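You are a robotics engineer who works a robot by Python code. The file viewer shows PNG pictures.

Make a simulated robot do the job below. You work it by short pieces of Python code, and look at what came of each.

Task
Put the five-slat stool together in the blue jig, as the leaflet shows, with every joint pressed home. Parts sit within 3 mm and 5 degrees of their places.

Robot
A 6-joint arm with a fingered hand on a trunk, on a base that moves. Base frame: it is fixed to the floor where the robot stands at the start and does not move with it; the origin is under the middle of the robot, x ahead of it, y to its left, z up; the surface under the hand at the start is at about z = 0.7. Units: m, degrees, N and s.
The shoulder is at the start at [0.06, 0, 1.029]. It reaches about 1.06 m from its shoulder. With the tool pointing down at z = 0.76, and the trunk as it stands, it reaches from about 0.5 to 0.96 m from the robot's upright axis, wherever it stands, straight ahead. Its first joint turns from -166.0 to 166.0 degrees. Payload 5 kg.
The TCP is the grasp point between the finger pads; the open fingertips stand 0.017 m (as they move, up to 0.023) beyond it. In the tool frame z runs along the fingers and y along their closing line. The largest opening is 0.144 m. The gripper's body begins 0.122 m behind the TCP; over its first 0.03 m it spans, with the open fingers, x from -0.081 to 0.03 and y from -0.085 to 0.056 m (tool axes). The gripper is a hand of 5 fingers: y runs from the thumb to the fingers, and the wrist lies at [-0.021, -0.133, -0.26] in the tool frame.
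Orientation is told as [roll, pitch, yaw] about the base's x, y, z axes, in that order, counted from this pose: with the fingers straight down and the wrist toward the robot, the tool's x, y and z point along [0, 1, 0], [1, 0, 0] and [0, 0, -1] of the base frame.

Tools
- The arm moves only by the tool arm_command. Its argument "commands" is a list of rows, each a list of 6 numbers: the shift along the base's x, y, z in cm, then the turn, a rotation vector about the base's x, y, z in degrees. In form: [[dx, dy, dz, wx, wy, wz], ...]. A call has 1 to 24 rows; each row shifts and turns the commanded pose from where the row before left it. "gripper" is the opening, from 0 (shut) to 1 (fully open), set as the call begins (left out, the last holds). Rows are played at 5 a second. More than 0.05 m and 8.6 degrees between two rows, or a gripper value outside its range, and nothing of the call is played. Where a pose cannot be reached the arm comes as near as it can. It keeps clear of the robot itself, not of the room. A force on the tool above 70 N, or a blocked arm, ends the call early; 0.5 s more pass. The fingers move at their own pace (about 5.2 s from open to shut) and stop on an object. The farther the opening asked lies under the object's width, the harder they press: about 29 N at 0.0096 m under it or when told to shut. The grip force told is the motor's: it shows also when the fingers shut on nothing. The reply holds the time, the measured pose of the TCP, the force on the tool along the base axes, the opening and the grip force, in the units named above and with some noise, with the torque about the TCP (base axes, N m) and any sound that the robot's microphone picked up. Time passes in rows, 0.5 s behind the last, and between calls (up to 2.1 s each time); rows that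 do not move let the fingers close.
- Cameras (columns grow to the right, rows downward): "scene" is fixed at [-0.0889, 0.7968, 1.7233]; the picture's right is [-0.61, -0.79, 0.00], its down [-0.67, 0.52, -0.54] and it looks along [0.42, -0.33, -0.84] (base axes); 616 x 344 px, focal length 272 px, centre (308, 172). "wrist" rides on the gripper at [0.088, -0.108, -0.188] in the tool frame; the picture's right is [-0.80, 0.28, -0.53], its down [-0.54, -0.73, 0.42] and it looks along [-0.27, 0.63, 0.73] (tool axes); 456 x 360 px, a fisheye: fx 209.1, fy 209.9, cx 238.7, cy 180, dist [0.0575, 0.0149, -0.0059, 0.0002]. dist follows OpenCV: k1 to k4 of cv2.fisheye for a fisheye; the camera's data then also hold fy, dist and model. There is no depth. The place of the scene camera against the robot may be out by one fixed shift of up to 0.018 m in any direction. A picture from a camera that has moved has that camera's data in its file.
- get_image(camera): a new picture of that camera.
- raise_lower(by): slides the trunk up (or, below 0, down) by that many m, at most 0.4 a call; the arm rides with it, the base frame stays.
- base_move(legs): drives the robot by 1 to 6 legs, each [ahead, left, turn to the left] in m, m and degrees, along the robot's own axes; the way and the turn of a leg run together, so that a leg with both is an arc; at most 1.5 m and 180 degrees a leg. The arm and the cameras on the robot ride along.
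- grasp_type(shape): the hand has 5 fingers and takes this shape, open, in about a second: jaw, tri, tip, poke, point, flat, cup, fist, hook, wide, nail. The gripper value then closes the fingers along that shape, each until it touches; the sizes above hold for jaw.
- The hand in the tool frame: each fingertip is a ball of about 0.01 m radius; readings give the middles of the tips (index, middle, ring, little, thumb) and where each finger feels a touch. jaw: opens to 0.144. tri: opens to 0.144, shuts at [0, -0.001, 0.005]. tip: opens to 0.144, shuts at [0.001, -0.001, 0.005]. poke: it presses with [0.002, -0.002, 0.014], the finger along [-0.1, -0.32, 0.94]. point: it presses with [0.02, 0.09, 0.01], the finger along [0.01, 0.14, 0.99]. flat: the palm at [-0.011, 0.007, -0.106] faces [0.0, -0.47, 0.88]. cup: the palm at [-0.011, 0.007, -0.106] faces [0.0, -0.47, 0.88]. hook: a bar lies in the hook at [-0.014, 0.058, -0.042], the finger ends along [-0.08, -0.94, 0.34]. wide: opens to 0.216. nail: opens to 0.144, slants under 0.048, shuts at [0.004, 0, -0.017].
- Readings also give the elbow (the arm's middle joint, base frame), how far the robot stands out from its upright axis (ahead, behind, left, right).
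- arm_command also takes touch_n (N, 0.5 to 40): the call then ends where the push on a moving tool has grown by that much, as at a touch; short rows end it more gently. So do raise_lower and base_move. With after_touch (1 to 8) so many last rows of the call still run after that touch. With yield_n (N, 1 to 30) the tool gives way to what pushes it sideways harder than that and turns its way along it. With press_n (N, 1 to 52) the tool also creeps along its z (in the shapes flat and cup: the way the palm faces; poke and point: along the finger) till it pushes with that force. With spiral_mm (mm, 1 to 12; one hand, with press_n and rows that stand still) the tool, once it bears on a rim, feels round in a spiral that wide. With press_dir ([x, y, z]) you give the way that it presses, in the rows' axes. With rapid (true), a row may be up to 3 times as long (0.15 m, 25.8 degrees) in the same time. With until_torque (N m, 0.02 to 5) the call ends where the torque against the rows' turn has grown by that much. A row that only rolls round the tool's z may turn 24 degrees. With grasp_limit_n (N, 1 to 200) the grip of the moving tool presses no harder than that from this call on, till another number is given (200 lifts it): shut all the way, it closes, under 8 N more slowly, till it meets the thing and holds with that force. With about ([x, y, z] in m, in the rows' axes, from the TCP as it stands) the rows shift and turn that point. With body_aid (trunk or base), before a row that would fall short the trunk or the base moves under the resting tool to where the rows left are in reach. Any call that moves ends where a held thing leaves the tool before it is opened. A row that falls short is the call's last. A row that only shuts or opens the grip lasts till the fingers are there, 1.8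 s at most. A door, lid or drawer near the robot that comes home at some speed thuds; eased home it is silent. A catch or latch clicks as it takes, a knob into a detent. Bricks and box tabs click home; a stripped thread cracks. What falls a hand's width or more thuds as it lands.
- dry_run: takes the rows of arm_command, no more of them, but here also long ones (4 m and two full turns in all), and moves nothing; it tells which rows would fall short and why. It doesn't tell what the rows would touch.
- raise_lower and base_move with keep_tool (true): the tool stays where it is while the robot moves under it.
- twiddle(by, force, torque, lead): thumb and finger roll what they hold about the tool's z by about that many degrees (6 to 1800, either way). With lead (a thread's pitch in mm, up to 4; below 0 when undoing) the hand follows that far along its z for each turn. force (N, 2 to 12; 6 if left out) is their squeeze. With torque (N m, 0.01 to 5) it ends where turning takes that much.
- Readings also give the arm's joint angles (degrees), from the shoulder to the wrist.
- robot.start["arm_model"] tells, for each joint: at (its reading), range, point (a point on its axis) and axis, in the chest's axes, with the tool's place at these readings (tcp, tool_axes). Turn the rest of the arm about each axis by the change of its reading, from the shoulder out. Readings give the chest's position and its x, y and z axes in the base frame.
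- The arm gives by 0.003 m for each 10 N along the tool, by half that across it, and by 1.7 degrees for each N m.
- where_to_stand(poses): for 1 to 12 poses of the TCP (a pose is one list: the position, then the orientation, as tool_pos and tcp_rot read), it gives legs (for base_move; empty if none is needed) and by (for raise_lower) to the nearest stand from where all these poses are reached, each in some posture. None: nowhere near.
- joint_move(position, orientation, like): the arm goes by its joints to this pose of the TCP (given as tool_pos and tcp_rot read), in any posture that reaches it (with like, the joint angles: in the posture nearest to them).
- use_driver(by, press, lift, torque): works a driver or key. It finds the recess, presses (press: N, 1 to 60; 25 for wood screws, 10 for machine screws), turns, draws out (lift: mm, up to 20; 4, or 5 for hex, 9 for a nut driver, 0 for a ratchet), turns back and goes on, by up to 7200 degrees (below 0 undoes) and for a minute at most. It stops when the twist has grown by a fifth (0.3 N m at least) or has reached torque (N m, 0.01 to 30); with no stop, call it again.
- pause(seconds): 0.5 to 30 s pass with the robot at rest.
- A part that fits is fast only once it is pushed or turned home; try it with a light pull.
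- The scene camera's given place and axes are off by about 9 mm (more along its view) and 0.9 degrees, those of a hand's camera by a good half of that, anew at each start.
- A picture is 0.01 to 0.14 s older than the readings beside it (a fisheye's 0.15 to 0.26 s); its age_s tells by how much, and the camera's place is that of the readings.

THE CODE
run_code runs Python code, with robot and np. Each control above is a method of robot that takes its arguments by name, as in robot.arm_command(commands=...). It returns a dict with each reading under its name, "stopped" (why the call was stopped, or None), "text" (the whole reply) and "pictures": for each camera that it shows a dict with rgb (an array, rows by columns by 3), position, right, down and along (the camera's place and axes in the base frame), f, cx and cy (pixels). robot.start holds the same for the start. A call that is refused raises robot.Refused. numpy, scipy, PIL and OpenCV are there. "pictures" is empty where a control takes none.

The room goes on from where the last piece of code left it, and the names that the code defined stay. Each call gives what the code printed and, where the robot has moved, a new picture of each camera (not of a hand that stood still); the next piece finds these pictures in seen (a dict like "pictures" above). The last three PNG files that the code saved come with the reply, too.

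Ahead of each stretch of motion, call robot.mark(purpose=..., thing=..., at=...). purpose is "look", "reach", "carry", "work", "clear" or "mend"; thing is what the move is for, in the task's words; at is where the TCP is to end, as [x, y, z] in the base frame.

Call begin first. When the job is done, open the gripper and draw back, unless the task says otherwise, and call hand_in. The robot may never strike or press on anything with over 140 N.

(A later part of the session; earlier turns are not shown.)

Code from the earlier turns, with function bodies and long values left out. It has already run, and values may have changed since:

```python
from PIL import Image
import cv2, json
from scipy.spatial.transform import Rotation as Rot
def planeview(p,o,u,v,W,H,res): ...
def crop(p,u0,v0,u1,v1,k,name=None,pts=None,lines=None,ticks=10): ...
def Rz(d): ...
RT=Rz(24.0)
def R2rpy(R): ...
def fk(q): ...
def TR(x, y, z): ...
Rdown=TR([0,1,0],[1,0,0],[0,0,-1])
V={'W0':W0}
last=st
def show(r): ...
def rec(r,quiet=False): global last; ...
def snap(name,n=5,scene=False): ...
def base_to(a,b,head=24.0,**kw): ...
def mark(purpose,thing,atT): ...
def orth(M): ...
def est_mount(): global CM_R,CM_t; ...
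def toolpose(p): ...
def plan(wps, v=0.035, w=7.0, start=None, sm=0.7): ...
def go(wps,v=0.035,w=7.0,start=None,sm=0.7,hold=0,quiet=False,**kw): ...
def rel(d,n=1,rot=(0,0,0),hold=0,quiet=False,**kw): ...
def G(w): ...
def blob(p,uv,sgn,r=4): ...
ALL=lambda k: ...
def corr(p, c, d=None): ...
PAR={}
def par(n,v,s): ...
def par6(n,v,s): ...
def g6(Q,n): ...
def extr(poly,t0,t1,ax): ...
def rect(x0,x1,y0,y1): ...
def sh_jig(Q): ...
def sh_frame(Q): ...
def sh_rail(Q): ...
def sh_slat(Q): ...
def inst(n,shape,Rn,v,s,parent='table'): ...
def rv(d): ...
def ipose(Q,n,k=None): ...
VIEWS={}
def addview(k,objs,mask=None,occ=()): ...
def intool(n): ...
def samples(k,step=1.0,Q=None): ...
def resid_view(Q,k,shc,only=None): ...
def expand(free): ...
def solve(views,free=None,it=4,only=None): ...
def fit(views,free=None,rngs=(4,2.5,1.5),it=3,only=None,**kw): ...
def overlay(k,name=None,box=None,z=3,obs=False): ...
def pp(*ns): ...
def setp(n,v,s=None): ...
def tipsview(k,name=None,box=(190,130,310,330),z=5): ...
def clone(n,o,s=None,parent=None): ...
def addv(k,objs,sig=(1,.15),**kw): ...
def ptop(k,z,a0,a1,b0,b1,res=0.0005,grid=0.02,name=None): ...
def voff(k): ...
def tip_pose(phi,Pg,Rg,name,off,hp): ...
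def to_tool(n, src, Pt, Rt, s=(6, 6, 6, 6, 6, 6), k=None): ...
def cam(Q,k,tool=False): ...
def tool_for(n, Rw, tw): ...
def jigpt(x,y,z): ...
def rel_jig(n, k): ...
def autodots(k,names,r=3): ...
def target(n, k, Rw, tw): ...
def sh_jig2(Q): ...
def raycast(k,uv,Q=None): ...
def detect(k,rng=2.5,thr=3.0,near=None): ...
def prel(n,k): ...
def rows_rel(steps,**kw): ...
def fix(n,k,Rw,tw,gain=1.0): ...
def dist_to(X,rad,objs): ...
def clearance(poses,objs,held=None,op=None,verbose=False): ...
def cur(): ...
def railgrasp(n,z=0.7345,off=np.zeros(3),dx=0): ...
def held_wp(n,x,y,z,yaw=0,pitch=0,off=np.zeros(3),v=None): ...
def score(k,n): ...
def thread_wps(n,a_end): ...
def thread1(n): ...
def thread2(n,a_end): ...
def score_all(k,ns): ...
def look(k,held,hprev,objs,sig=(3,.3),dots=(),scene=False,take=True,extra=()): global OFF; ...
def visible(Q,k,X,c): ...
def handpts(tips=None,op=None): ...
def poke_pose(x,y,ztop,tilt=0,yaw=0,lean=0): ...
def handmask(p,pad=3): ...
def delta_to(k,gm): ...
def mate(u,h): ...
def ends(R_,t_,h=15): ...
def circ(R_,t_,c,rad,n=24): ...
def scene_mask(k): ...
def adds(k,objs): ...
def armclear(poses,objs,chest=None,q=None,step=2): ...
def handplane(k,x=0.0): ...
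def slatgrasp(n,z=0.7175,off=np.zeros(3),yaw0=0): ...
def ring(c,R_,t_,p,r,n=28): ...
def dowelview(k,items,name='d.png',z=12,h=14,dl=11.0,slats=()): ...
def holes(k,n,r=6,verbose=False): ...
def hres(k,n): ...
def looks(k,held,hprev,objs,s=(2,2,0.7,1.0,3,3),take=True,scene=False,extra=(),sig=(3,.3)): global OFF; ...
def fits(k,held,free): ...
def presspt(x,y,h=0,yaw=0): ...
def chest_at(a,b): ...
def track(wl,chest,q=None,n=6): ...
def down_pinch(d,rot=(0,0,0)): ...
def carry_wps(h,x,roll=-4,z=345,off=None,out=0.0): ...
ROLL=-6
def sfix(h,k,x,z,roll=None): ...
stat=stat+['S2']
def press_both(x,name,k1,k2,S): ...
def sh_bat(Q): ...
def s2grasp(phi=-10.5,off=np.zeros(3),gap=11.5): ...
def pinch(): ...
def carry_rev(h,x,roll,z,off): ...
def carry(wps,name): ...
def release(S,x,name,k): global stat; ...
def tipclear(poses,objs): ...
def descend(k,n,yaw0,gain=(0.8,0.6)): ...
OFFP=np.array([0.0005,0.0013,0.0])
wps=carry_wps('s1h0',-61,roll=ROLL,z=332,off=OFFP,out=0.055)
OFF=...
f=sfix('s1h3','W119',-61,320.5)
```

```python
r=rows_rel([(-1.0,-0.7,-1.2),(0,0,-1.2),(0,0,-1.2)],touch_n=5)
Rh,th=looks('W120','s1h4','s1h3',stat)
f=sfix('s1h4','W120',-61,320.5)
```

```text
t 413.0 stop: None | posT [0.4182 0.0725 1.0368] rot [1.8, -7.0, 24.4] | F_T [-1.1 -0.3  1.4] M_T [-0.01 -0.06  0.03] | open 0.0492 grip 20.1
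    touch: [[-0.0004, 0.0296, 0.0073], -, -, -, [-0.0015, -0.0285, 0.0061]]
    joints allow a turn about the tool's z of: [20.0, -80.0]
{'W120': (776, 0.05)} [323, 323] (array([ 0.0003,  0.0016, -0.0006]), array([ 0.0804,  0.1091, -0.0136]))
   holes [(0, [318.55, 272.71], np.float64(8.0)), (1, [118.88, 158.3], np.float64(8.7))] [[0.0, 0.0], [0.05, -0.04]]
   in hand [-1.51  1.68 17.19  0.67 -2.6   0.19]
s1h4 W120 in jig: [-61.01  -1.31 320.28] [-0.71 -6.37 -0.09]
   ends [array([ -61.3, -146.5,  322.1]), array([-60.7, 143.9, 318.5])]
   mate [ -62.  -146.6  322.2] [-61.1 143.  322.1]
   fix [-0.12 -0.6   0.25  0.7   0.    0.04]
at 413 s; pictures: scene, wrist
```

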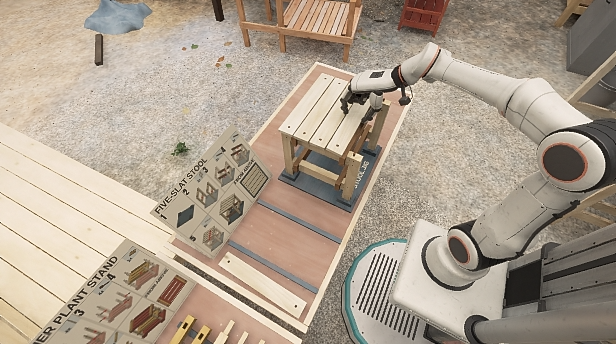

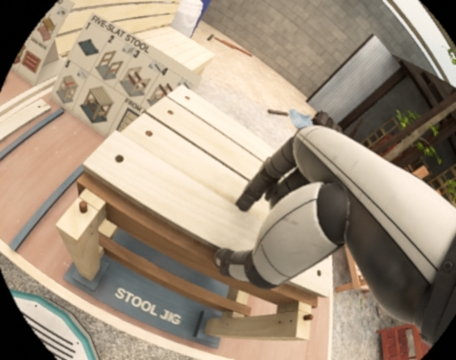

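```python
r=rows_rel([(-0.4,-0.4,0,0.4,0,-0.5)])
Rh,th=looks('W121','s1h5','s1h4',stat)
f=sfix('s1h5','W121',-61,320.5)
```

```text
t 413.4 stop: None | posT [0.4179 0.0723 1.0368] rot [2.3, -7.0, 23.9] | F_T [-0.1  0.9  1.9] M_T [ 0.04 -0.09  0.07] | open 0.0493 grip 20.2
    touch: [[0.0002, 0.0288, 0.0073], -, -, -, [-0.0012, -0.0273, 0.0064]]
    joints allow a turn about the tool's z of: [20.0, -80.0]
{'W121': (779, 0.05)} [322, 322] (array([ 0.0003,  0.001 , -0.0007]), array([-0.4535, -0.0635,  0.3779]))
   holes [(0, [318.93, 272.6], np.float64(7.9)), (1, [118.78, 158.69], np.float64(8.7))] [[0.0, 0.0], [0.05, -0.05]]
   in hand [-1.45  1.73 17.28  0.52 -2.97  0.21]
s1h5 W121 in jig: [-60.84  -1.41 319.21] [-1.04 -6.66 -0.1 ]
   ends [array([ -61.2, -146.6,  321.8]), array([-60.4, 143.8, 316.6])]
   mate [ -62.  -146.6  322.2] [-61.1 143.  322.1]
   fix [-0.2  -0.6   1.34  1.03  0.    0.06]
at 413 s; pictures: scene, wrist
```

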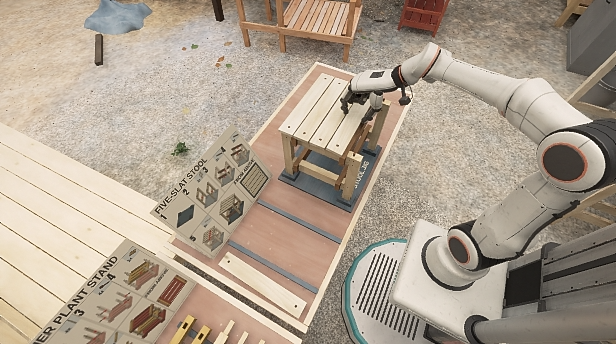

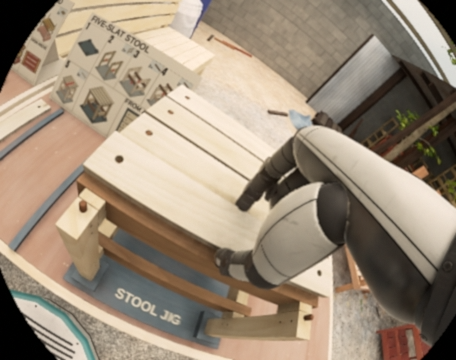

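```python
ok=release('S4',-61,'fourth slat','W122')
dowelview('W122',[('FL',-1),('FR',-1)],slats=['S4']);
```

```text
t 414.9 stop: None | posT [0.4185 0.0715 1.0376] rot [2.3, -6.9, 23.8] | F_T [-0.1 -0.9  0.7] M_T [-0.01 -0.03 -0.03] | open 0.063 grip 0.1
    mean force: [-0.09, 0.12, 0.96]
    touch: [[0.0049, 0.0446, 0.0181], -, -, -, -]
    joints allow a turn about the tool's z of: [20.0, -80.0]
{'W122': (850, 0.05)} [[442, 443]] (array([-0.0001,  0.0013, -0.002 ]), array([-0.0459,  0.0009,  0.0006]))

 S4 [-61.04  -1.81 311.34  -0.07  -0.15  -0.21] [0.32 0.48 0.36 0.25 0.37 0.15] 
[[-0.05, 0.27], [-0.08, 0.16]] True
at 415 s; pictures: scene, wrist, o1.png, d.png
```

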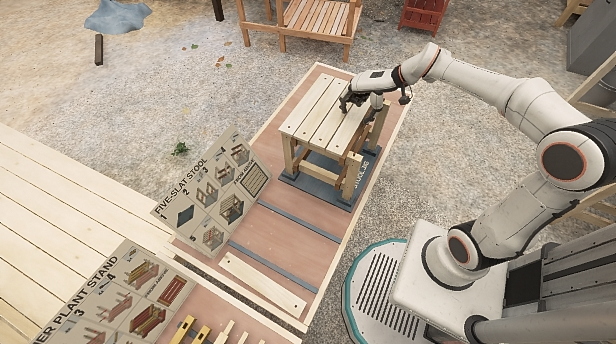

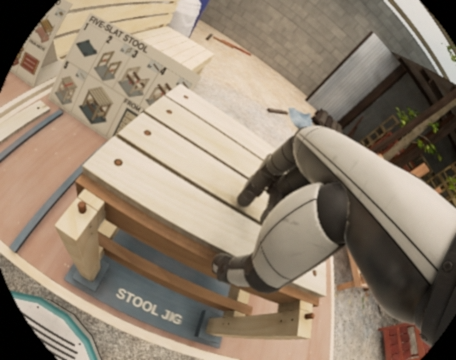

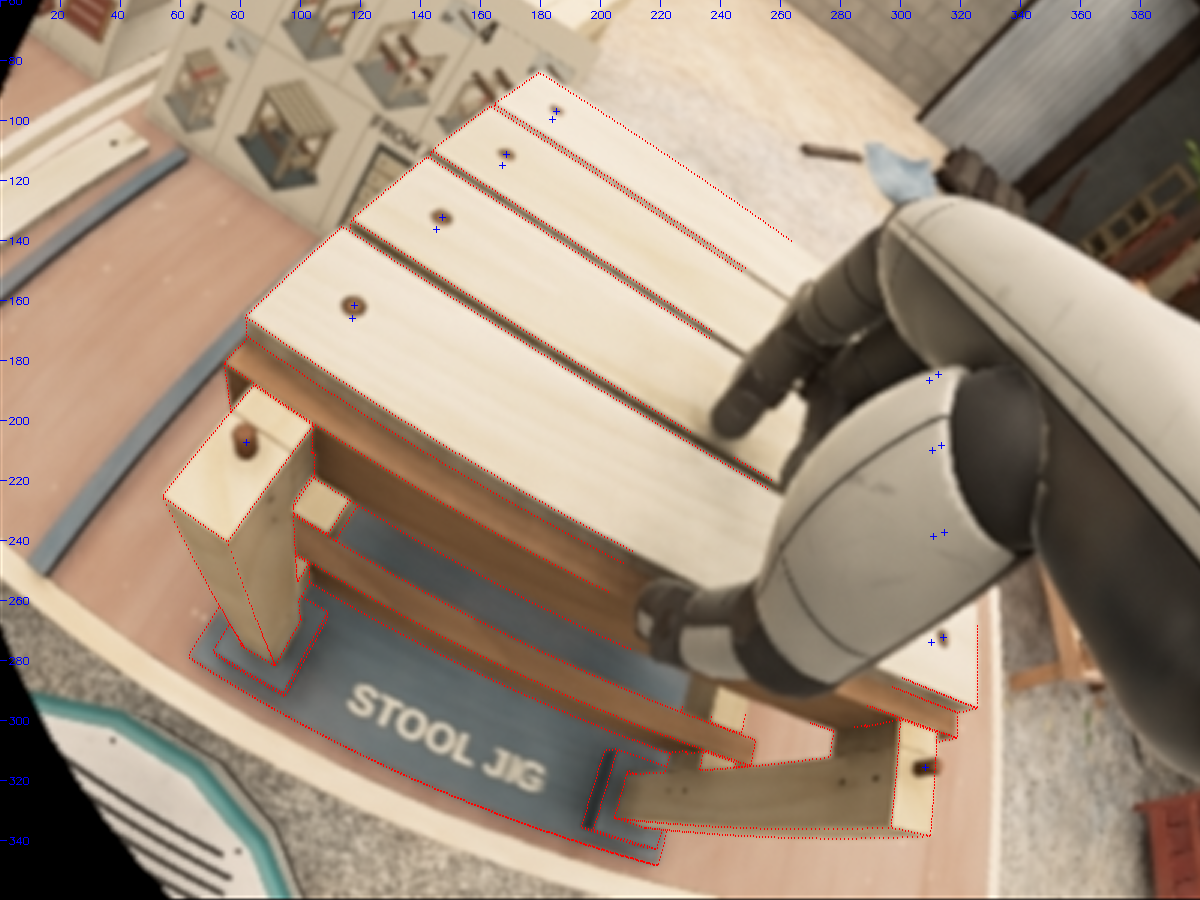

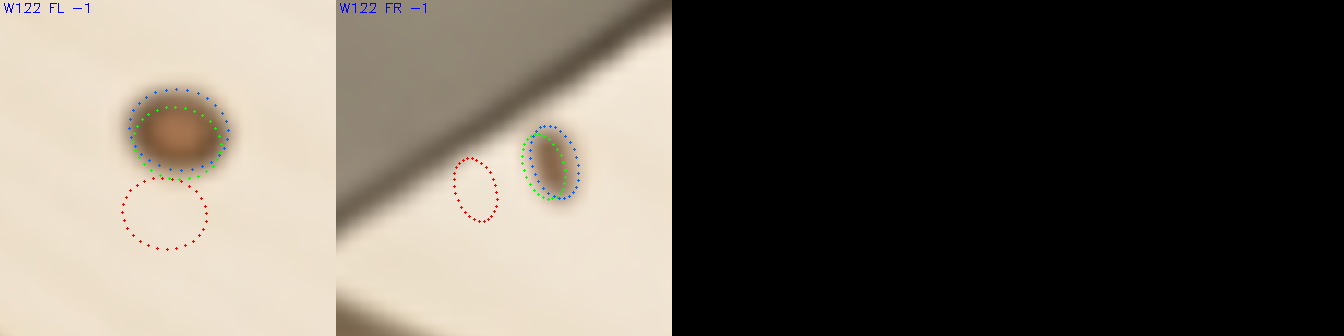

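```python
press_both(-61,'fourth slat','W123','W124','S4')
overlay('W124','o.png',(0,0,456,360),3)
P,R=cur()
for y0 in(-90,90):
    g,Rg=slatgrasp('s4',off=OFF,yaw0=y0)
    wps=[(P+[0,0,0.012],R,0.02),(P+[0,0.05,0.035],Rz(y0/10)@R),(np.array([0.47,0.50,1.0]),Rz(y0*0.6)@Rdown),(g+[0,0,0.12],Rg),(g+[0,0,0.033],Rg,0.025),(g,Rg)]
    rows,poses=plan(wps);clearance(poses[3:],stat,op=0.06);ac=armclear(poses,stat,step=3);print(y0,min(o[0] for o in ac),[o[1] for o in ac],[o[2] for o in ac[::2]],ac[-1],len(rows))
```

```text
t 418.8 stop: None | posT [ 0.4254 -0.0728  1.0461] rot [-0.1, 0.0, 23.6] | F_T [ 0.4 -0.2  0.6] M_T [-0.01 -0.05  0.03] | open 0.0 grip 8.0
    joints allow a turn about the tool's z of: [160.0, -70.0]
t 420.1 stop: None | posT [ 0.4268 -0.0741  1.0421] rot [-0.3, -0.8, 23.6] | F_T [ 1.8 -0.5 29.3] M_T [ 0.14 -0.05 -0.02] | open 0.0 grip 29.6
    mean force: [0.83, -0.07, 17.31]
    joints allow a turn about the tool's z of: [170.0, -70.0]
{'W123': (1152, 0.04)} [[440, 440]] (array([ 0.    ,  0.0017, -0.0017]), array([ 0.236 , -0.1074,  0.1556]))

 S4 [-61.18  -1.9  311.33   0.21   0.2   -0.19] [0.43 0.83 0.81 0.27 0.53 0.13] 
t 423.0 stop: None | posT [0.4225 0.2178 1.0477] rot [0.2, 0.8, 24.0] | F_T [-0.3 -0.5 -0.1] M_T [-0.01 -0.01 -0.03] | open 0.0023 grip 0.1
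    joints allow a turn about the tool's z of: [170.0, -100.0]
t 424.7 stop: None | posT [0.4261 0.2202 1.0408] rot [0.5, -0.1, 23.9] | F_T [-1.6  2.7 30.6] M_T [0.26 0.16 0.01] | open 0.0009 grip 28.5
    mean force: [0.44, 1.97, 18.81]
    joints allow a turn about the tool's z of: [240.0, -100.0]
{'W124': (449, 0.1)} [[307, 308]] (array([ 0.0025,  0.003 , -0.0017]), array([-0.2515, -0.1951, -0.0888]))

 S4 [-61.97  -2.11 311.94  -0.17   0.31  -0.05] [0.5  0.57 0.96 0.25 0.86 0.12] 
hand clearance (30.7, 'S3', 0) at row 0.0 pt [0.003 0.04  0.005 0.01 ]
-90 (237.4, 'FL') [0, 0, 0, 0, 0, 0, 0, 0, 0] [[24, -12, 0, 119, 10, 47, -49], [-8, -14, 0, 120, -41, 53, 34], [-34, 16, 0, 98, -64, 89, 84], [-41, 49, 0, 67, -62, 111, 104], [-41, 59, 0, 66, -57, 100, 113]] ((275.0, 'FL'), 0, [-41, 59, 0, 66, -57, 100, 113]) 23
hand clearance (29.5, 'S4', 53) at row 0.0 pt [-0.004 -0.042  0.002  0.013]
90 (203.4, 'S4') [0, 0, 0, 0, 0, 0, 0, 0, 0] [[24, -12, 0, 119, 10, 47, -49], [10, -10, 0, 117, 15, 54, -65], [-7, 8, 0, 108, 26, 55, -92], [-18, 33, 0, 96, 34, 56, -116], [-18, 43, 0, 96, 44, 49, -126]] ((203.4, 'S4'), 0, [-18, 43, 0, 96, 44, 49, -126]) 23
at 425 s; pictures: scene, wrist, o.png
```

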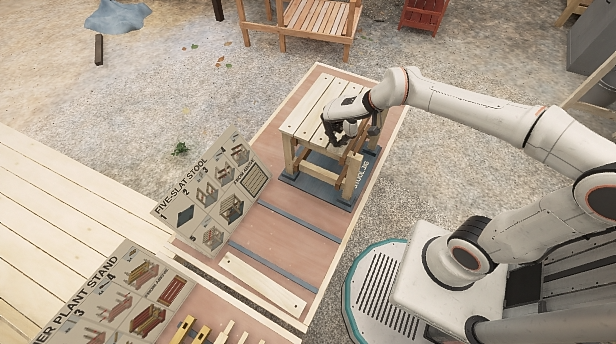

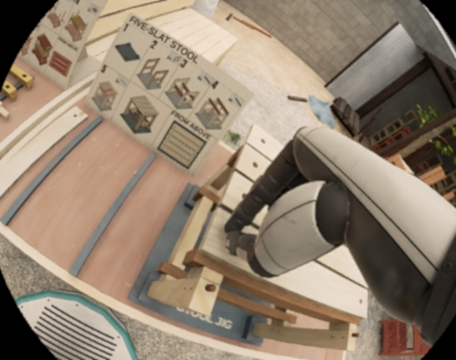

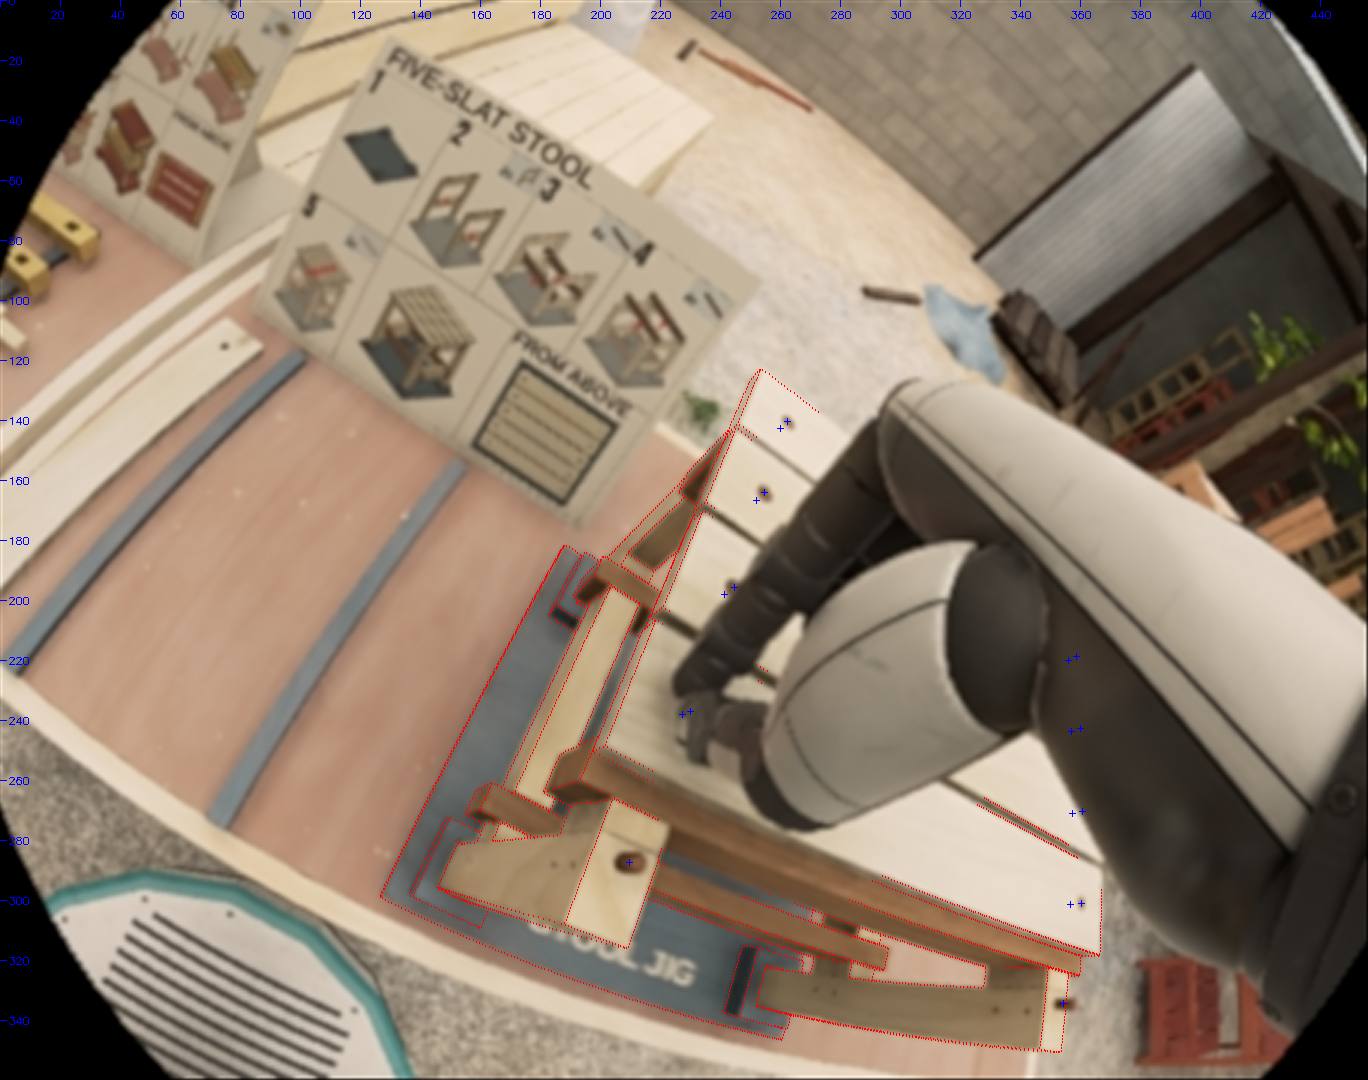

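```python
for i,v_ in enumerate([-61.1,-1.85,311.35,0.05,0,-0.2]): PAR['S4.%d'%i]=v_
OFFK=np.array([0.001,0.0,0.0])
g,Rg=slatgrasp('s4',off=OFFK,yaw0=90)
P,R=cur()
wps=[(P+[0,0,0.012],R,0.02),(P+[0,0.05,0.035],Rz(9)@R),(np.array([0.47,0.50,1.0]),Rz(54)@Rdown),(g+[0,0,0.12],Rg),(g+[0,0.001,0.033],Rg,0.025)]
st=(P-[0,0,0.0175],R)
d=robot.dry_run(commands=plan(wps,v=0.06,w=12,start=st)[0])['text'];print(d)
if 'every row' in d:
    mark('reach','fifth slat',g)
    r=go(wps,start=st,gripper=G(0.059))
    OFF=OFFK.copy();k='W125'
    snap(k,scene=True);addv(k,['s4','b2'],sig=(3,.3));print(holes(k,'s4'));solve([k],['v'+k],3);print(fit([k],['v'+k],rngs=(3,2,1.5)),voff(k));print(fit([k],['v'+k,'s4'],rngs=(2,1.5)),voff(k));pp('s4','b2')
    overlay(k,'o.png',(0,0,456,360),3)
    print(delta_to(k,slatgrasp('s4')[0]),last['fingertips'],last['joint angles'])
    im=planeview(cam(PAR,k),[0.68,0.78,0.7006],[0,-1,0],[-1,0,0],500,820,0.0005).copy()
    for b_ in range(560,780,20): cv2.line(im,(int((780-b_)*2),380),(int((780-b_)*2),400),(255,0,0),1);cv2.putText(im,str(b_),(int((780-b_)*2)-12,375),0,0.35,(255,0,0),1)
    Image.fromarray(im).save('p.png')
```

```text
every row is in reach
fingertips at the last pose, as now bent (base frame): [[0.168, 0.799, 0.747], [0.183, 0.802, 0.832], [0.205, 0.806, 0.843], [0.221, 0.813, 0.851], [0.179, 0.79, 0.75]]
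t 429.8 stop: None | posT [0.4808 0.6619 0.7499] rot [-0.2, 0.9, 111.7] | F_T [0.6 0.6 0.2] M_T [-0.06  0.02  0.  ] | open 0.0583 grip 0.0
    joints allow a turn about the tool's z of: [150.0, -60.0]
[(0, [117.72, 169.63], np.float64(8.8)), (1, [298.07, 276.43], np.float64(9.0))]
{'W125': (308, 0.11)} (array([ 0.0028, -0.0021,  0.0014]), array([ 0.6221,  0.3963, -0.0423]))
{'W125': (304, 0.07)} (array([ 0.002 , -0.0026,  0.0006]), array([ 0.3082,  0.1015, -0.0034]))

 s4 [484.4  661.58   0.     0.     0.    -2.76] [0.27 0.24 0.   0.   0.   0.11] 
 b2 [483.34 594.32   0.     0.     0.    -0.01] [0.22 0.17 0.   0.   0.   0.05] 
[  1.1385   1.613  -33.4038] [[0.0004, 0.0408, 0.0063], [-0.0119, -0.0054, -0.0674], [-0.0354, -0.0098, -0.0782], [-0.052, -0.0121, -0.0871], [0.0009, -0.0413, 0.004]] [-18.9, 39.1, 0.0, 96.4, 40.1, 50.1, -121.4]
at 430 s; pictures: scene, wrist, o.png, p.png
```

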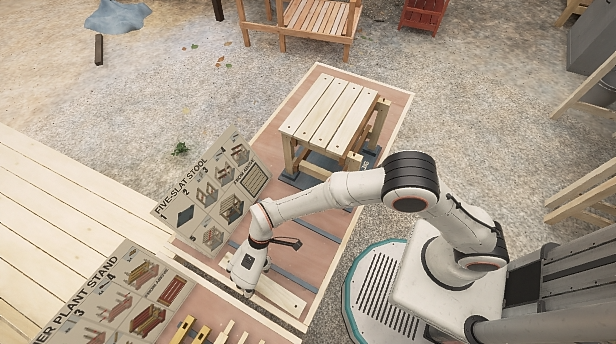

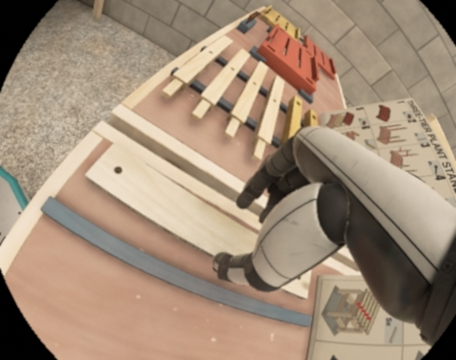

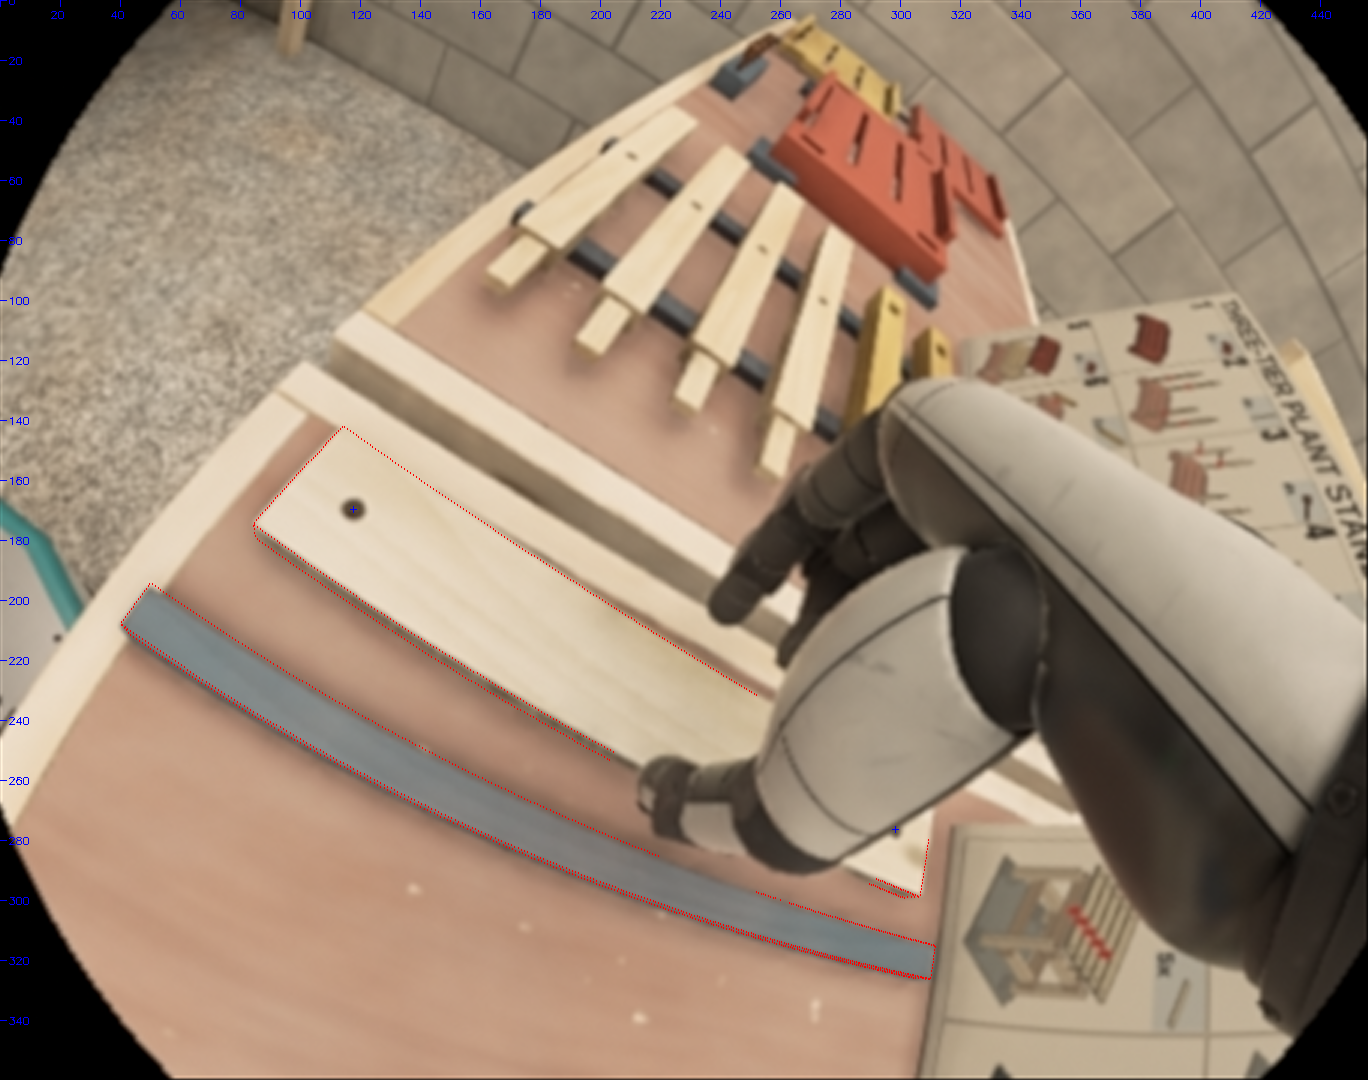

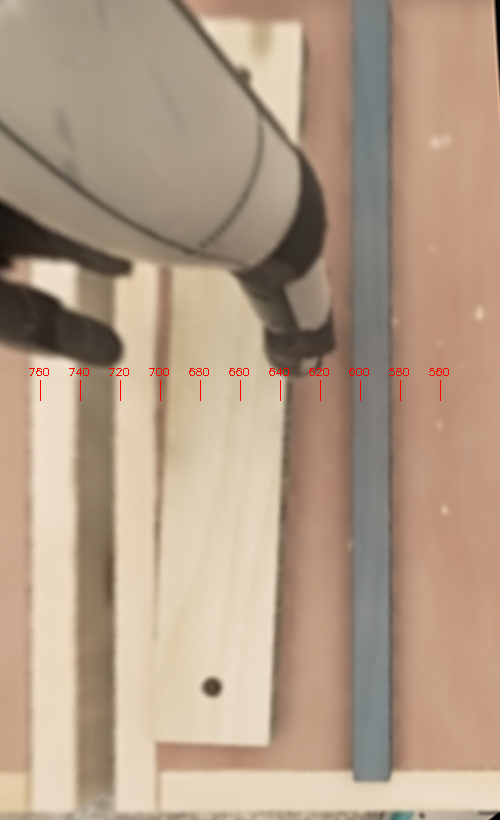

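```python
g,Rg=slatgrasp('s4',yaw0=90);k='W125'
rot=np.degrees(Rot.from_matrix(RT.T@Rg@VIEWS[k]['tool'][1].T).as_rotvec())-voff(k)[1];print(rot);rot=rot*0.25
r=rows_rel([(0.6,1.7,-13.4,*rot),(0.3,1.0,-11,*rot),(0,0,-5),(0,0,-3),(0,0,-2),(0,0,-2),(0,0,-2)],touch_n=3)
k='W126';snap(k);addv(k,['s4','b2'],sig=(3,.3));print(holes(k,'s4'));solve([k],['v'+k],3);print(fit([k],['v'+k],rngs=(3,2,1.5)),voff(k))
print(delta_to(k,g),np.degrees(Rot.from_matrix(RT.T@Rg@VIEWS[k]['tool'][1].T).as_rotvec())-voff(k)[1])
```

```text
[ 0.6021 -0.1052 -0.4274]
t 432.0 stop: stopped in row 6: the force on the tool changed by as much as was asked; the commanded pose now lies on the row's line, as far along as the tool got | posT [0.4828 0.6654 0.7183] rot [-0.2, 0.8, 111.7] | F_T [-0.2  0.1  1.2] M_T [ 0.02 -0.04 -0.01] | open 0.0583 grip 0.1
    touch: [[0.0033, 0.0424, 0.0182], -, -, -, [-0.0002, -0.0306, 0.0068]]
    joints allow a turn about the tool's z of: [40.0, -60.0]
    stopped in row 6: the force on the tool changed by as much as was asked; the commanded pose now lies on the row's line, as far along as the tool got
[(0, [116.64, 156.76], np.float64(8.8)), (1, [313.83, 275.74], np.float64(8.1))]
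{'W126': (312, 0.09)} (array([ 0.0018, -0.0027, -0.0001]), array([ 0.255 ,  0.1148, -0.0093]))
[-0.1249 -1.7441 -1.1006] [ 0.4797 -0.0421 -0.3292]
at 432 s; pictures: scene, wrist
```

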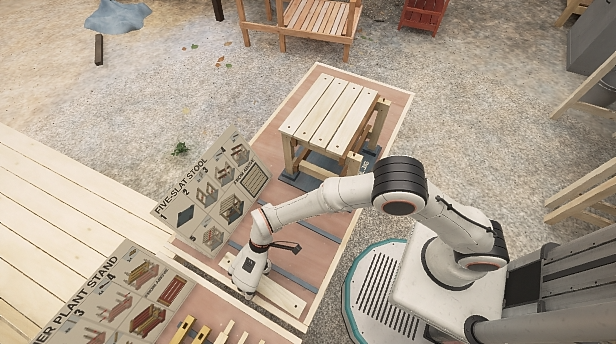

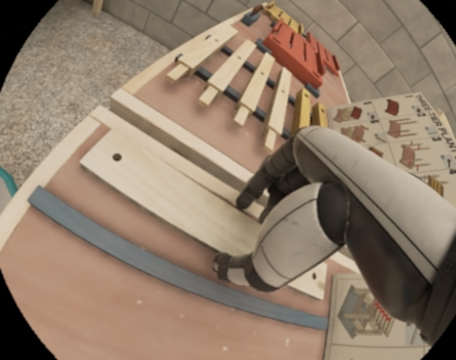

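```python
r=rows_rel([(0,-1,-3,0.7,0,-0.2)]+[(0,0,0)]*4,gripper=0,grasp_limit_n=20);print(last['fingertips'])
OFF=voff('W126')[0]
looks('W127','s4h0','s3h0',['b2'],s=(3,3,1,1.5,3,3),sig=(1,.15))
OFFP=np.array([0.0003,0.001,-0.001])
wps=carry_rev('s4h0',-122,ROLL,332,OFFP)
wps[2]=(np.array([0.47,0.54,1.0]),wps[2][1])
rows,poses=plan(wps,v=0.032,w=6)
c=clearance(poses,stat,held='s4h0',verbose=True);ac=armclear(poses,stat,step=1);print(min(o[0] for o in ac),ac[-1],len(rows))
d=robot.dry_run(commands=plan(wps,v=0.06,w=12)[0])['text'];print(d)
overlay('W127','o.png',(20,50,400,340),3);
```

```text
t 433.5 stop: None | posT [0.4841 0.6654 0.7169] rot [0.0, -0.3, 111.2] | F_T [-1.1  1.2  5.1] M_T [0.1  0.03 0.08] | open 0.0483 grip 20.1
    mean force: [-0.56, 0.94, 4.72]
    touch: [[0.0007, 0.0264, 0.0066], -, -, -, [-0.0001, -0.0312, 0.0064]]
    joints allow a turn about the tool's z of: [40.0, -60.0]
[[0.0008, 0.0312, 0.0058], [-0.0115, -0.0052, -0.074], [-0.0347, -0.0091, -0.0837], [-0.0511, -0.0094, -0.0929], [-0.0006, -0.0391, 0.0045]]
{'W127': (339, 0.04)} [35, 33] (array([ 0.0014, -0.0012,  0.0015]), array([ 0.108 , -0.018 , -0.0022]))
   holes [(0, [314.36, 274.99], np.float64(7.9)), (1, [115.84, 156.88], np.float64(9.0))] [[-0.0, 0.03], [0.01, -0.36]]
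   in hand [-0.07 -2.36 16.89  2.27  0.12 -0.22]
s4h0 W127 in jig: [  2.54 586.01   0.61] [-1.32  1.52 87.23]
   ends [array([147.6, 579. ,   0.4]), array([-142.5,  593. ,    0.8])]
hand clearance (15.8, 'S4', 0) at row 33.0 pt [0.001 0.031 0.006 0.01 ]
held clearance (14.0, 'S4', 97) at row 33.0
[232.0, 231.7, 230.7, 229.7, 229.8, 232.5, 236.9, 236.7, 229.6, 223.0, 220.2, 220.7, 221.5, 217.8, 203.2, 183.5, 161.7, 138.9, 117.3, 99.5, 84.6, 70.4, 59.9, 58.3, 60.5, 60.5, 59.2, 57.9, 56.1, 51.6, 42.2, 29.6, 19.4, 15.8] [360.6, 360.6, 360.6, 361.1, 363.6, 368.8, 374.3, 368.4, 344.5, 316.9, 286.4, 253.2, 221.8, 188.9, 157.2, 125.0, 93.2, 64.7, 44.5, 45.8, 56.1, 59.0, 58.0, 56.6, 55.1, 53.7, 52.3, 52.2, 52.2, 48.9, 39.6, 27.1, 17.3, 14.0]
(205.2, 'S4') ((275.6, 'FR'), 0, [52, -11, 0, 119, 31, 58, -91]) 33
every row is in reach
fingertips at the last pose, as now bent (base frame): [[0.33, 0.224, 1.049], [0.291, 0.195, 1.123], [0.294, 0.171, 1.132], [0.3, 0.156, 1.141], [0.266, 0.196, 1.041]]
at 433 s; pictures: scene, wrist, o.png
```

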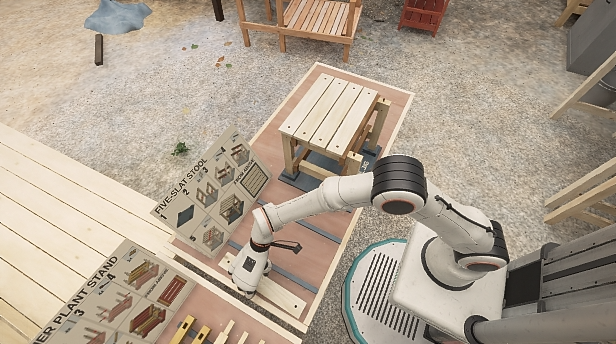

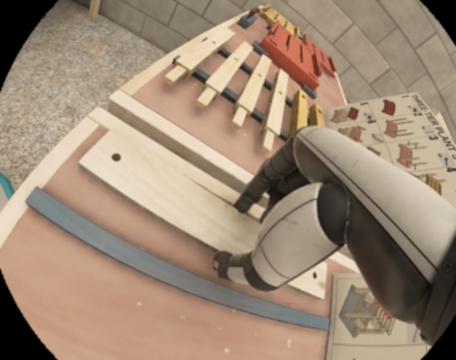

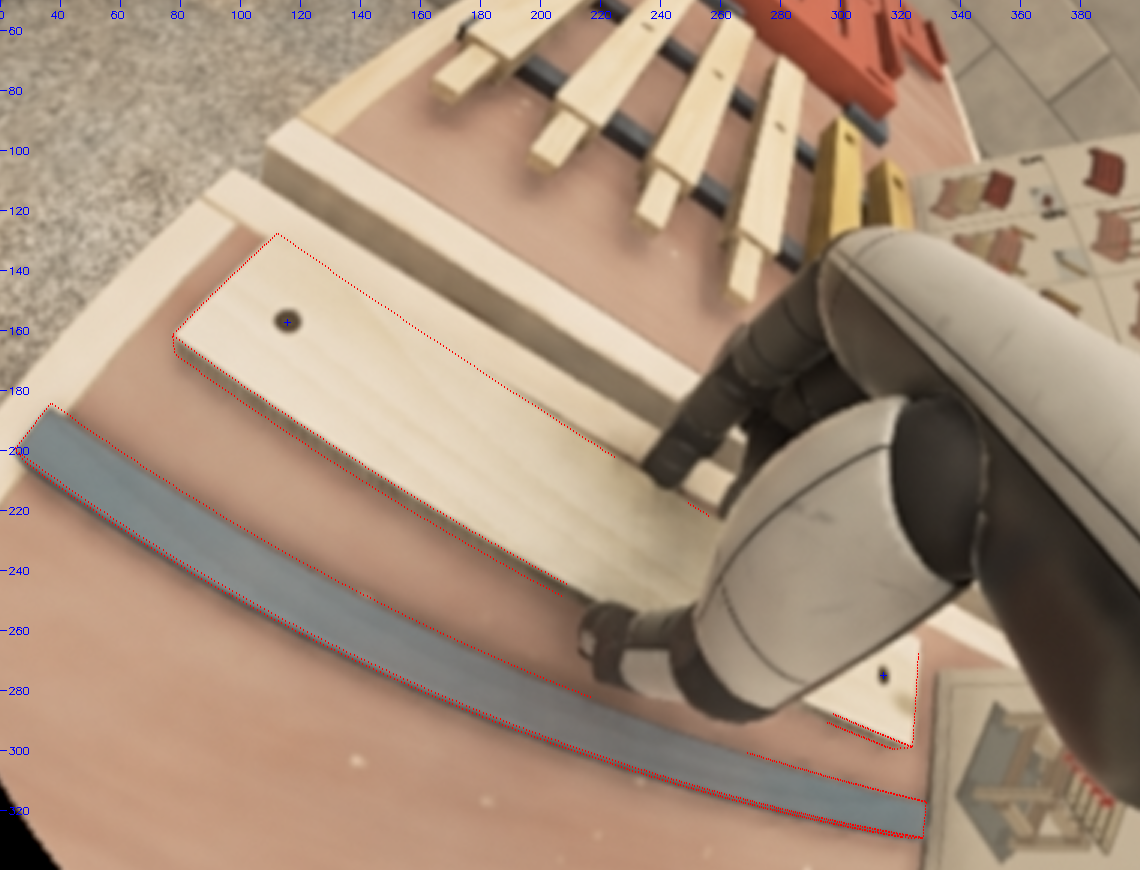

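```python
PAR['s4h0.3']=0.6;PAR['s4h0.1']=-1.8
P,R=cur()
wps=carry_rev('s4h0',-122,ROLL,332,OFFP)
wps[1]=(P+[0,-0.04,0.14],R);wps[2]=(np.array([0.47,0.52,1.0]),wps[2][1])
rows,poses=plan(wps,v=0.032,w=6,start=(P-[0,0,0.0025],R));print(len(rows),[round(p[0][2],3) for p in poses[:6]])
clearance(poses,stat,held='s4h0')
mark('carry','fifth slat',wps[-1][0]-[0,0,0.012])
def gripok():
    t=last.get('touch');return not(last['stopped'] or not t or t[0] is None or t[4] is None or last['opening']<0.0465 or t[0][2]>0.009)
r=rec(robot.arm_command(commands=rows[:3]))
rest_=rows[3:];h=len(rest_)//2
if gripok(): r=rec(robot.arm_command(commands=rest_[:h]))
if gripok(): r=rec(robot.arm_command(commands=rest_[h:]))
if gripok():
    OFF=OFFP.copy()
    Rh,th=looks('W128','s4h1','s4h0',stat,scene=True)
    overlay('W128','o.png',(0,60,400,360),3.3)
    f=sfix('s4h1','W128',-122,326)
else: print('GRIP?')
```

```text
32 [np.float64(0.714), np.float64(0.717), np.float64(0.726), np.float64(0.743), np.float64(0.768), np.float64(0.798)]
hand clearance (14.8, 'S4', 0) at row 32.0 pt [0.001 0.031 0.006 0.01 ]
held clearance (14.0, 'S4', 97) at row 32.0
t 435.0 stop: None | posT [0.4828 0.6626 0.7455] rot [-0.2, 0.0, 111.3] | F_T [ 0.6 -0.3 -0.5] M_T [ 0.    0.   -0.02] | open 0.0462 grip 19.9
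    touch: [[-0.0006, 0.0254, 0.0059], -, -, -, [-0.0001, -0.0317, 0.0062]]
    joints allow a turn about the tool's z of: [50.0, -60.0]
GRIP?
at 435 s; pictures: scene, wrist
```

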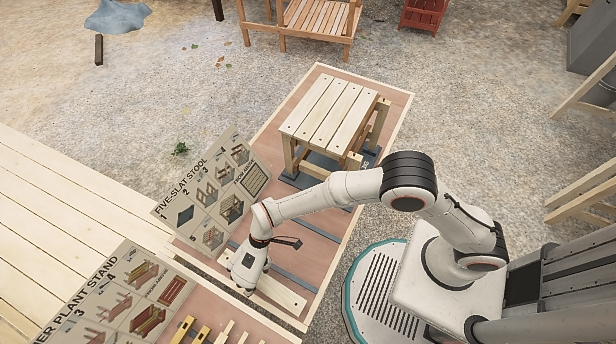

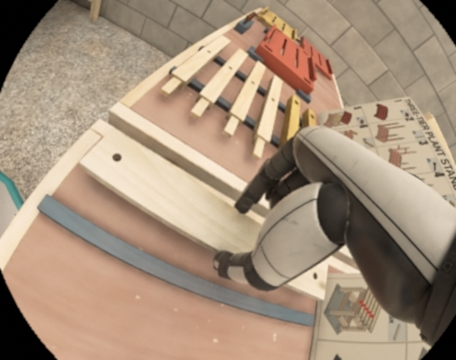

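```python
looks('W128','s4h1','s4h0',['b2'],s=(3,3,1,1.0,3,3),sig=(1,.15));print(last['fingertips'])
a=crop(V['W127'],190,170,290,290,7,ticks=0);b=crop(V['W128'],190,170,290,290,7,ticks=0);c_=crop(V['W117'],190,170,290,290,7,ticks=0)
Image.fromarray(np.hstack([a,b,c_])).save('c.png')
```

```text
{'W128': (314, 0.04)} [28, 27] (array([ 0.0029, -0.0018, -0.0009]), array([-0.0059, -0.046 , -0.0009]))
   holes [(0, [314.77, 275.52], np.float64(8.2)), (1, [116.51, 156.97], np.float64(8.9))] [[-0.01, -0.0], [-1.0, -0.25]]
   in hand [-1.56 -1.64 16.76 -0.06  0.33 -0.01]
s4h1 W128 in jig: [  3.79 581.8   28.55] [ 0.28 -0.02 87.03]
   ends [array([148.8, 574.3,  28.1]), array([-141.2,  589.3,   29. ])]
[[0.0008, 0.0312, 0.0058], [-0.0118, -0.0032, -0.0842], [-0.035, -0.0055, -0.0936], [-0.0524, -0.0086, -0.1003], [-0.0006, -0.0391, 0.0045]]
at 435 s; pictures: none, as the robot has not moved
```

```python
def gripok():
    t=last.get('touch');return not(last['stopped'] or not t or t[0] is None or t[4] is None or t[0][1]-t[4][1]<0.053 or t[0][2]>0.009)
r=rec(robot.arm_command(commands=rest_[:5]))
if gripok(): r=rec(robot.arm_command(commands=rest_[5:]))
if gripok():
    OFF=OFFP.copy()
    Rh,th=looks('W129','s4h2','s4h0',stat,scene=True)
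    overlay('W129','o.png',(0,60,400,360),3.3)
    f=sfix('s4h2','W129',-122,326)
else: print('GRIP?')
```

```text
t 436.6 stop: None | posT [0.4803 0.604  0.8832] rot [0.0, 0.0, 107.2] | F_T [-0.1  0.7 -1. ] M_T [-0.02 -0.02 -0.01] | open 0.0462 grip 19.6
    touch: [[-0.0001, 0.0249, 0.0058], -, -, -, [-0.0004, -0.0305, 0.0062]]
    joints allow a turn about the tool's z of: [40.0, -60.0]
t 442.3 stop: None | posT [0.3614 0.0693 1.0534] rot [-0.5, -6.3, 23.8] | F_T [ 0.2  0.5 -1.3] M_T [0.02 0.   0.  ] | open 0.0463 grip 19.9
    touch: [[-0.0001, 0.0255, 0.0062], -, -, -, [-0.0011, -0.0305, 0.0062]]
    joints allow a turn about the tool's z of: [30.0, -80.0]
{'W129': (532, 0.05)} [208, 208] (array([ 0.0003,  0.0011, -0.0005]), array([ 0.0257, -0.0171, -0.0943]))
   holes [(0, [315.47, 274.24], np.float64(7.9)), (1, [115.84, 158.78], np.float64(8.7))] [[-0.03, 0.03], [-0.03, 0.07]]
   in hand [-0.77 -1.71 16.94  0.5  -0.47 -0.55]
s4h2 W129 in jig: [-122.82   -4.98  335.12] [-0.94 -5.87  0.06]
   ends [array([-122.8, -150.2,  337.5]), array([-122.8,  140.2,  332.7])]
   mate [-123.  -146.4  322.3] [-122.1  143.1  322.1]
   fix [ 0.53  3.15 -9.1   0.94  0.   -0.1 ]
at 442 s; pictures: scene, wrist, o.png
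```

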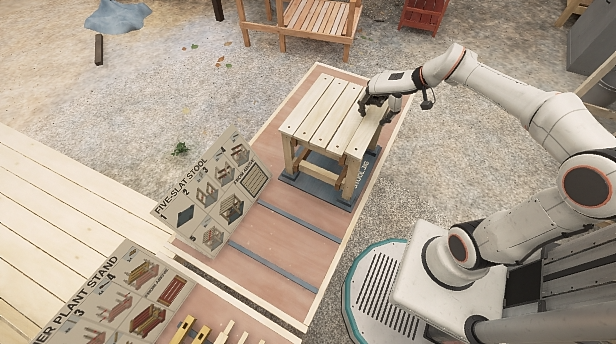

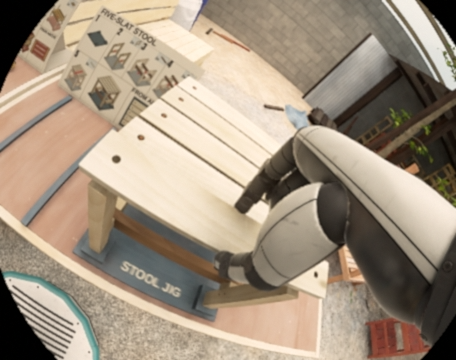

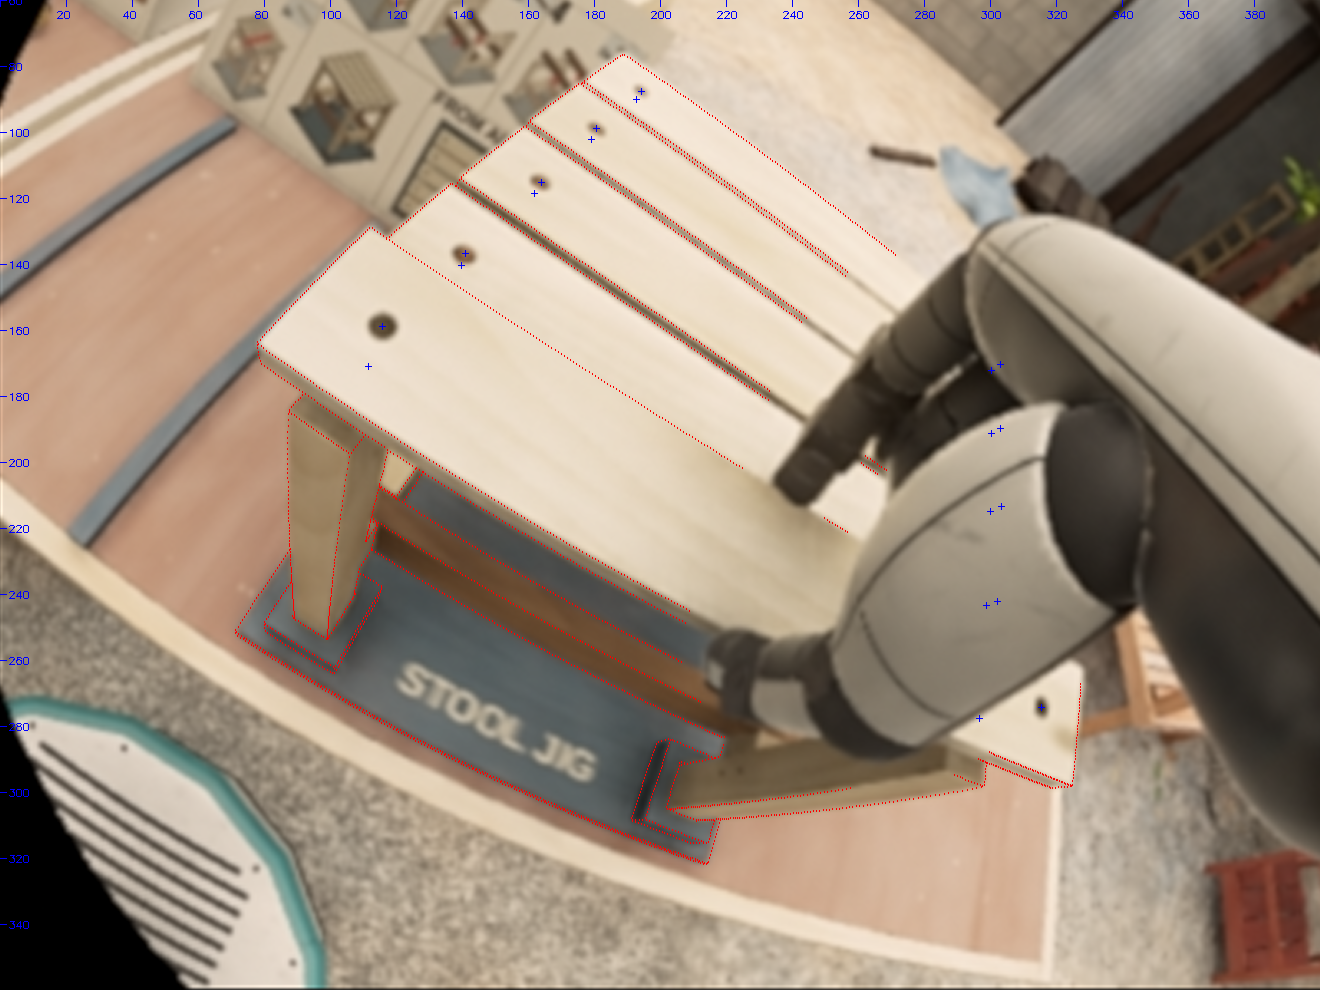

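```python
f=np.array([0.45,2.5,-9.0,1.2,0,-0.1])
r=rows_rel([f/2,f/2])
Rh,th=looks('W130','s4h3','s4h2',stat)
f=sfix('s4h3','W130',-122,324)
```

```text
t 443.2 stop: None | posT [0.3615 0.0746 1.046 ] rot [0.7, -6.6, 23.7] | F_T [-0.8 -0.2 -2. ] M_T [-0.03 -0.02  0.  ] | open 0.0463 grip 19.8
    touch: [[0.0001, 0.0246, 0.0057], -, -, -, [-0.0007, -0.0312, 0.0061]]
    joints allow a turn about the tool's z of: [30.0, -80.0]
{'W130': (527, 0.05)} [213, 213] (array([ 0.0013,  0.0003, -0.0021]), array([-0.0281,  0.1612, -0.0811]))
   holes [(0, [315.71, 274.14], np.float64(7.9)), (1, [115.82, 159.02], np.float64(8.7))] [[-0.03, 0.03], [-0.08, -0.04]]
   in hand [-0.89 -1.58 17.08  0.27 -0.67 -0.57]
s4h3 W130 in jig: [-120.93   -0.87  325.87] [-0.01 -6.31  0.09]
   ends [array([-120.7, -146.1,  325.9]), array([-121.1,  144.3,  325.8])]
   mate [-123.  -146.4  322.3] [-122.1  143.1  322.1]
   fix [-1.21 -0.69 -1.87  0.02  0.   -0.17]
at 443 s; pictures: scene, wrist
```

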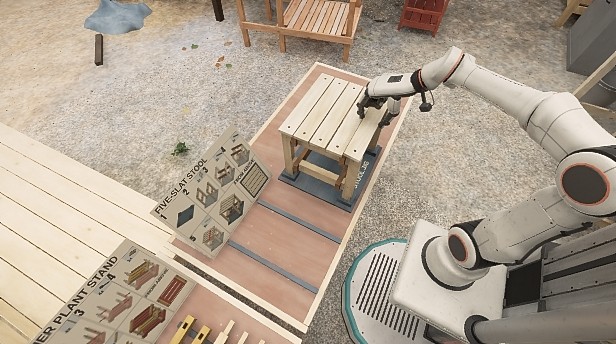

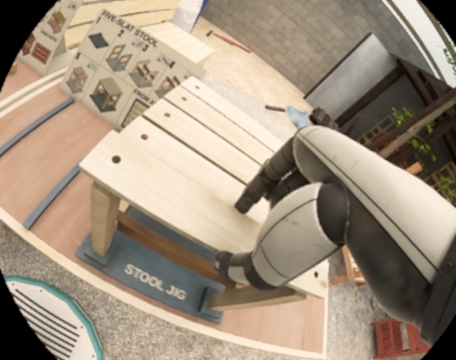

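```python
r=rows_rel([(-1.2,-0.5,-0.3,0,0,-0.15)]+[(0,0,-1.5)]*6,touch_n=4)
Rh,th=looks('W131','s4h4','s4h3',stat)
f=sfix('s4h4','W131',-122,320.5)
```

```text
t 445.0 stop: stopped in row 7: the force on the tool changed by as much as was asked; the commanded pose now lies on the row's line, as far along as the tool got | posT [0.3608 0.073  1.0386] rot [0.7, -6.7, 23.7] | F_T [-0.  -0.1 -1.8] M_T [ 0.   -0.02 -0.02] | open 0.0463 grip 19.8
    touch: [[-0.0005, 0.0247, 0.0054], -, -, -, [-0.0006, -0.0306, 0.0058]]
    joints allow a turn about the tool's z of: [30.0, -80.0]
    stopped in row 7: the force on the tool changed by as much as was asked; the commanded pose now lies on the row's line, as far along as the tool got
{'W131': (525, 0.05)} [212, 213] (array([ 0.   ,  0.002, -0.001]), array([-0.0125, -0.0448,  0.0784]))
   holes [(0, [315.47, 274.3], np.float64(7.8)), (1, [115.8, 158.76], np.float64(8.8))] [[-0.02, 0.04], [-0.05, 0.0]]
   in hand [-0.68 -1.65 17.09  0.28 -0.57 -0.49]
s4h4 W131 in jig: [-122.25   -1.94  320.06] [ 0.16 -6.42 -0.04]
   ends [array([-122.3, -147.1,  319.7]), array([-122.2,  143.3,  320.5])]
   mate [-123.  -146.4  322.3] [-122.1  143.1  322.1]
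   fix [ 0.14  0.44  0.44 -0.16  0.   -0.05]
at 445 s; pictures: scene, wrist
```

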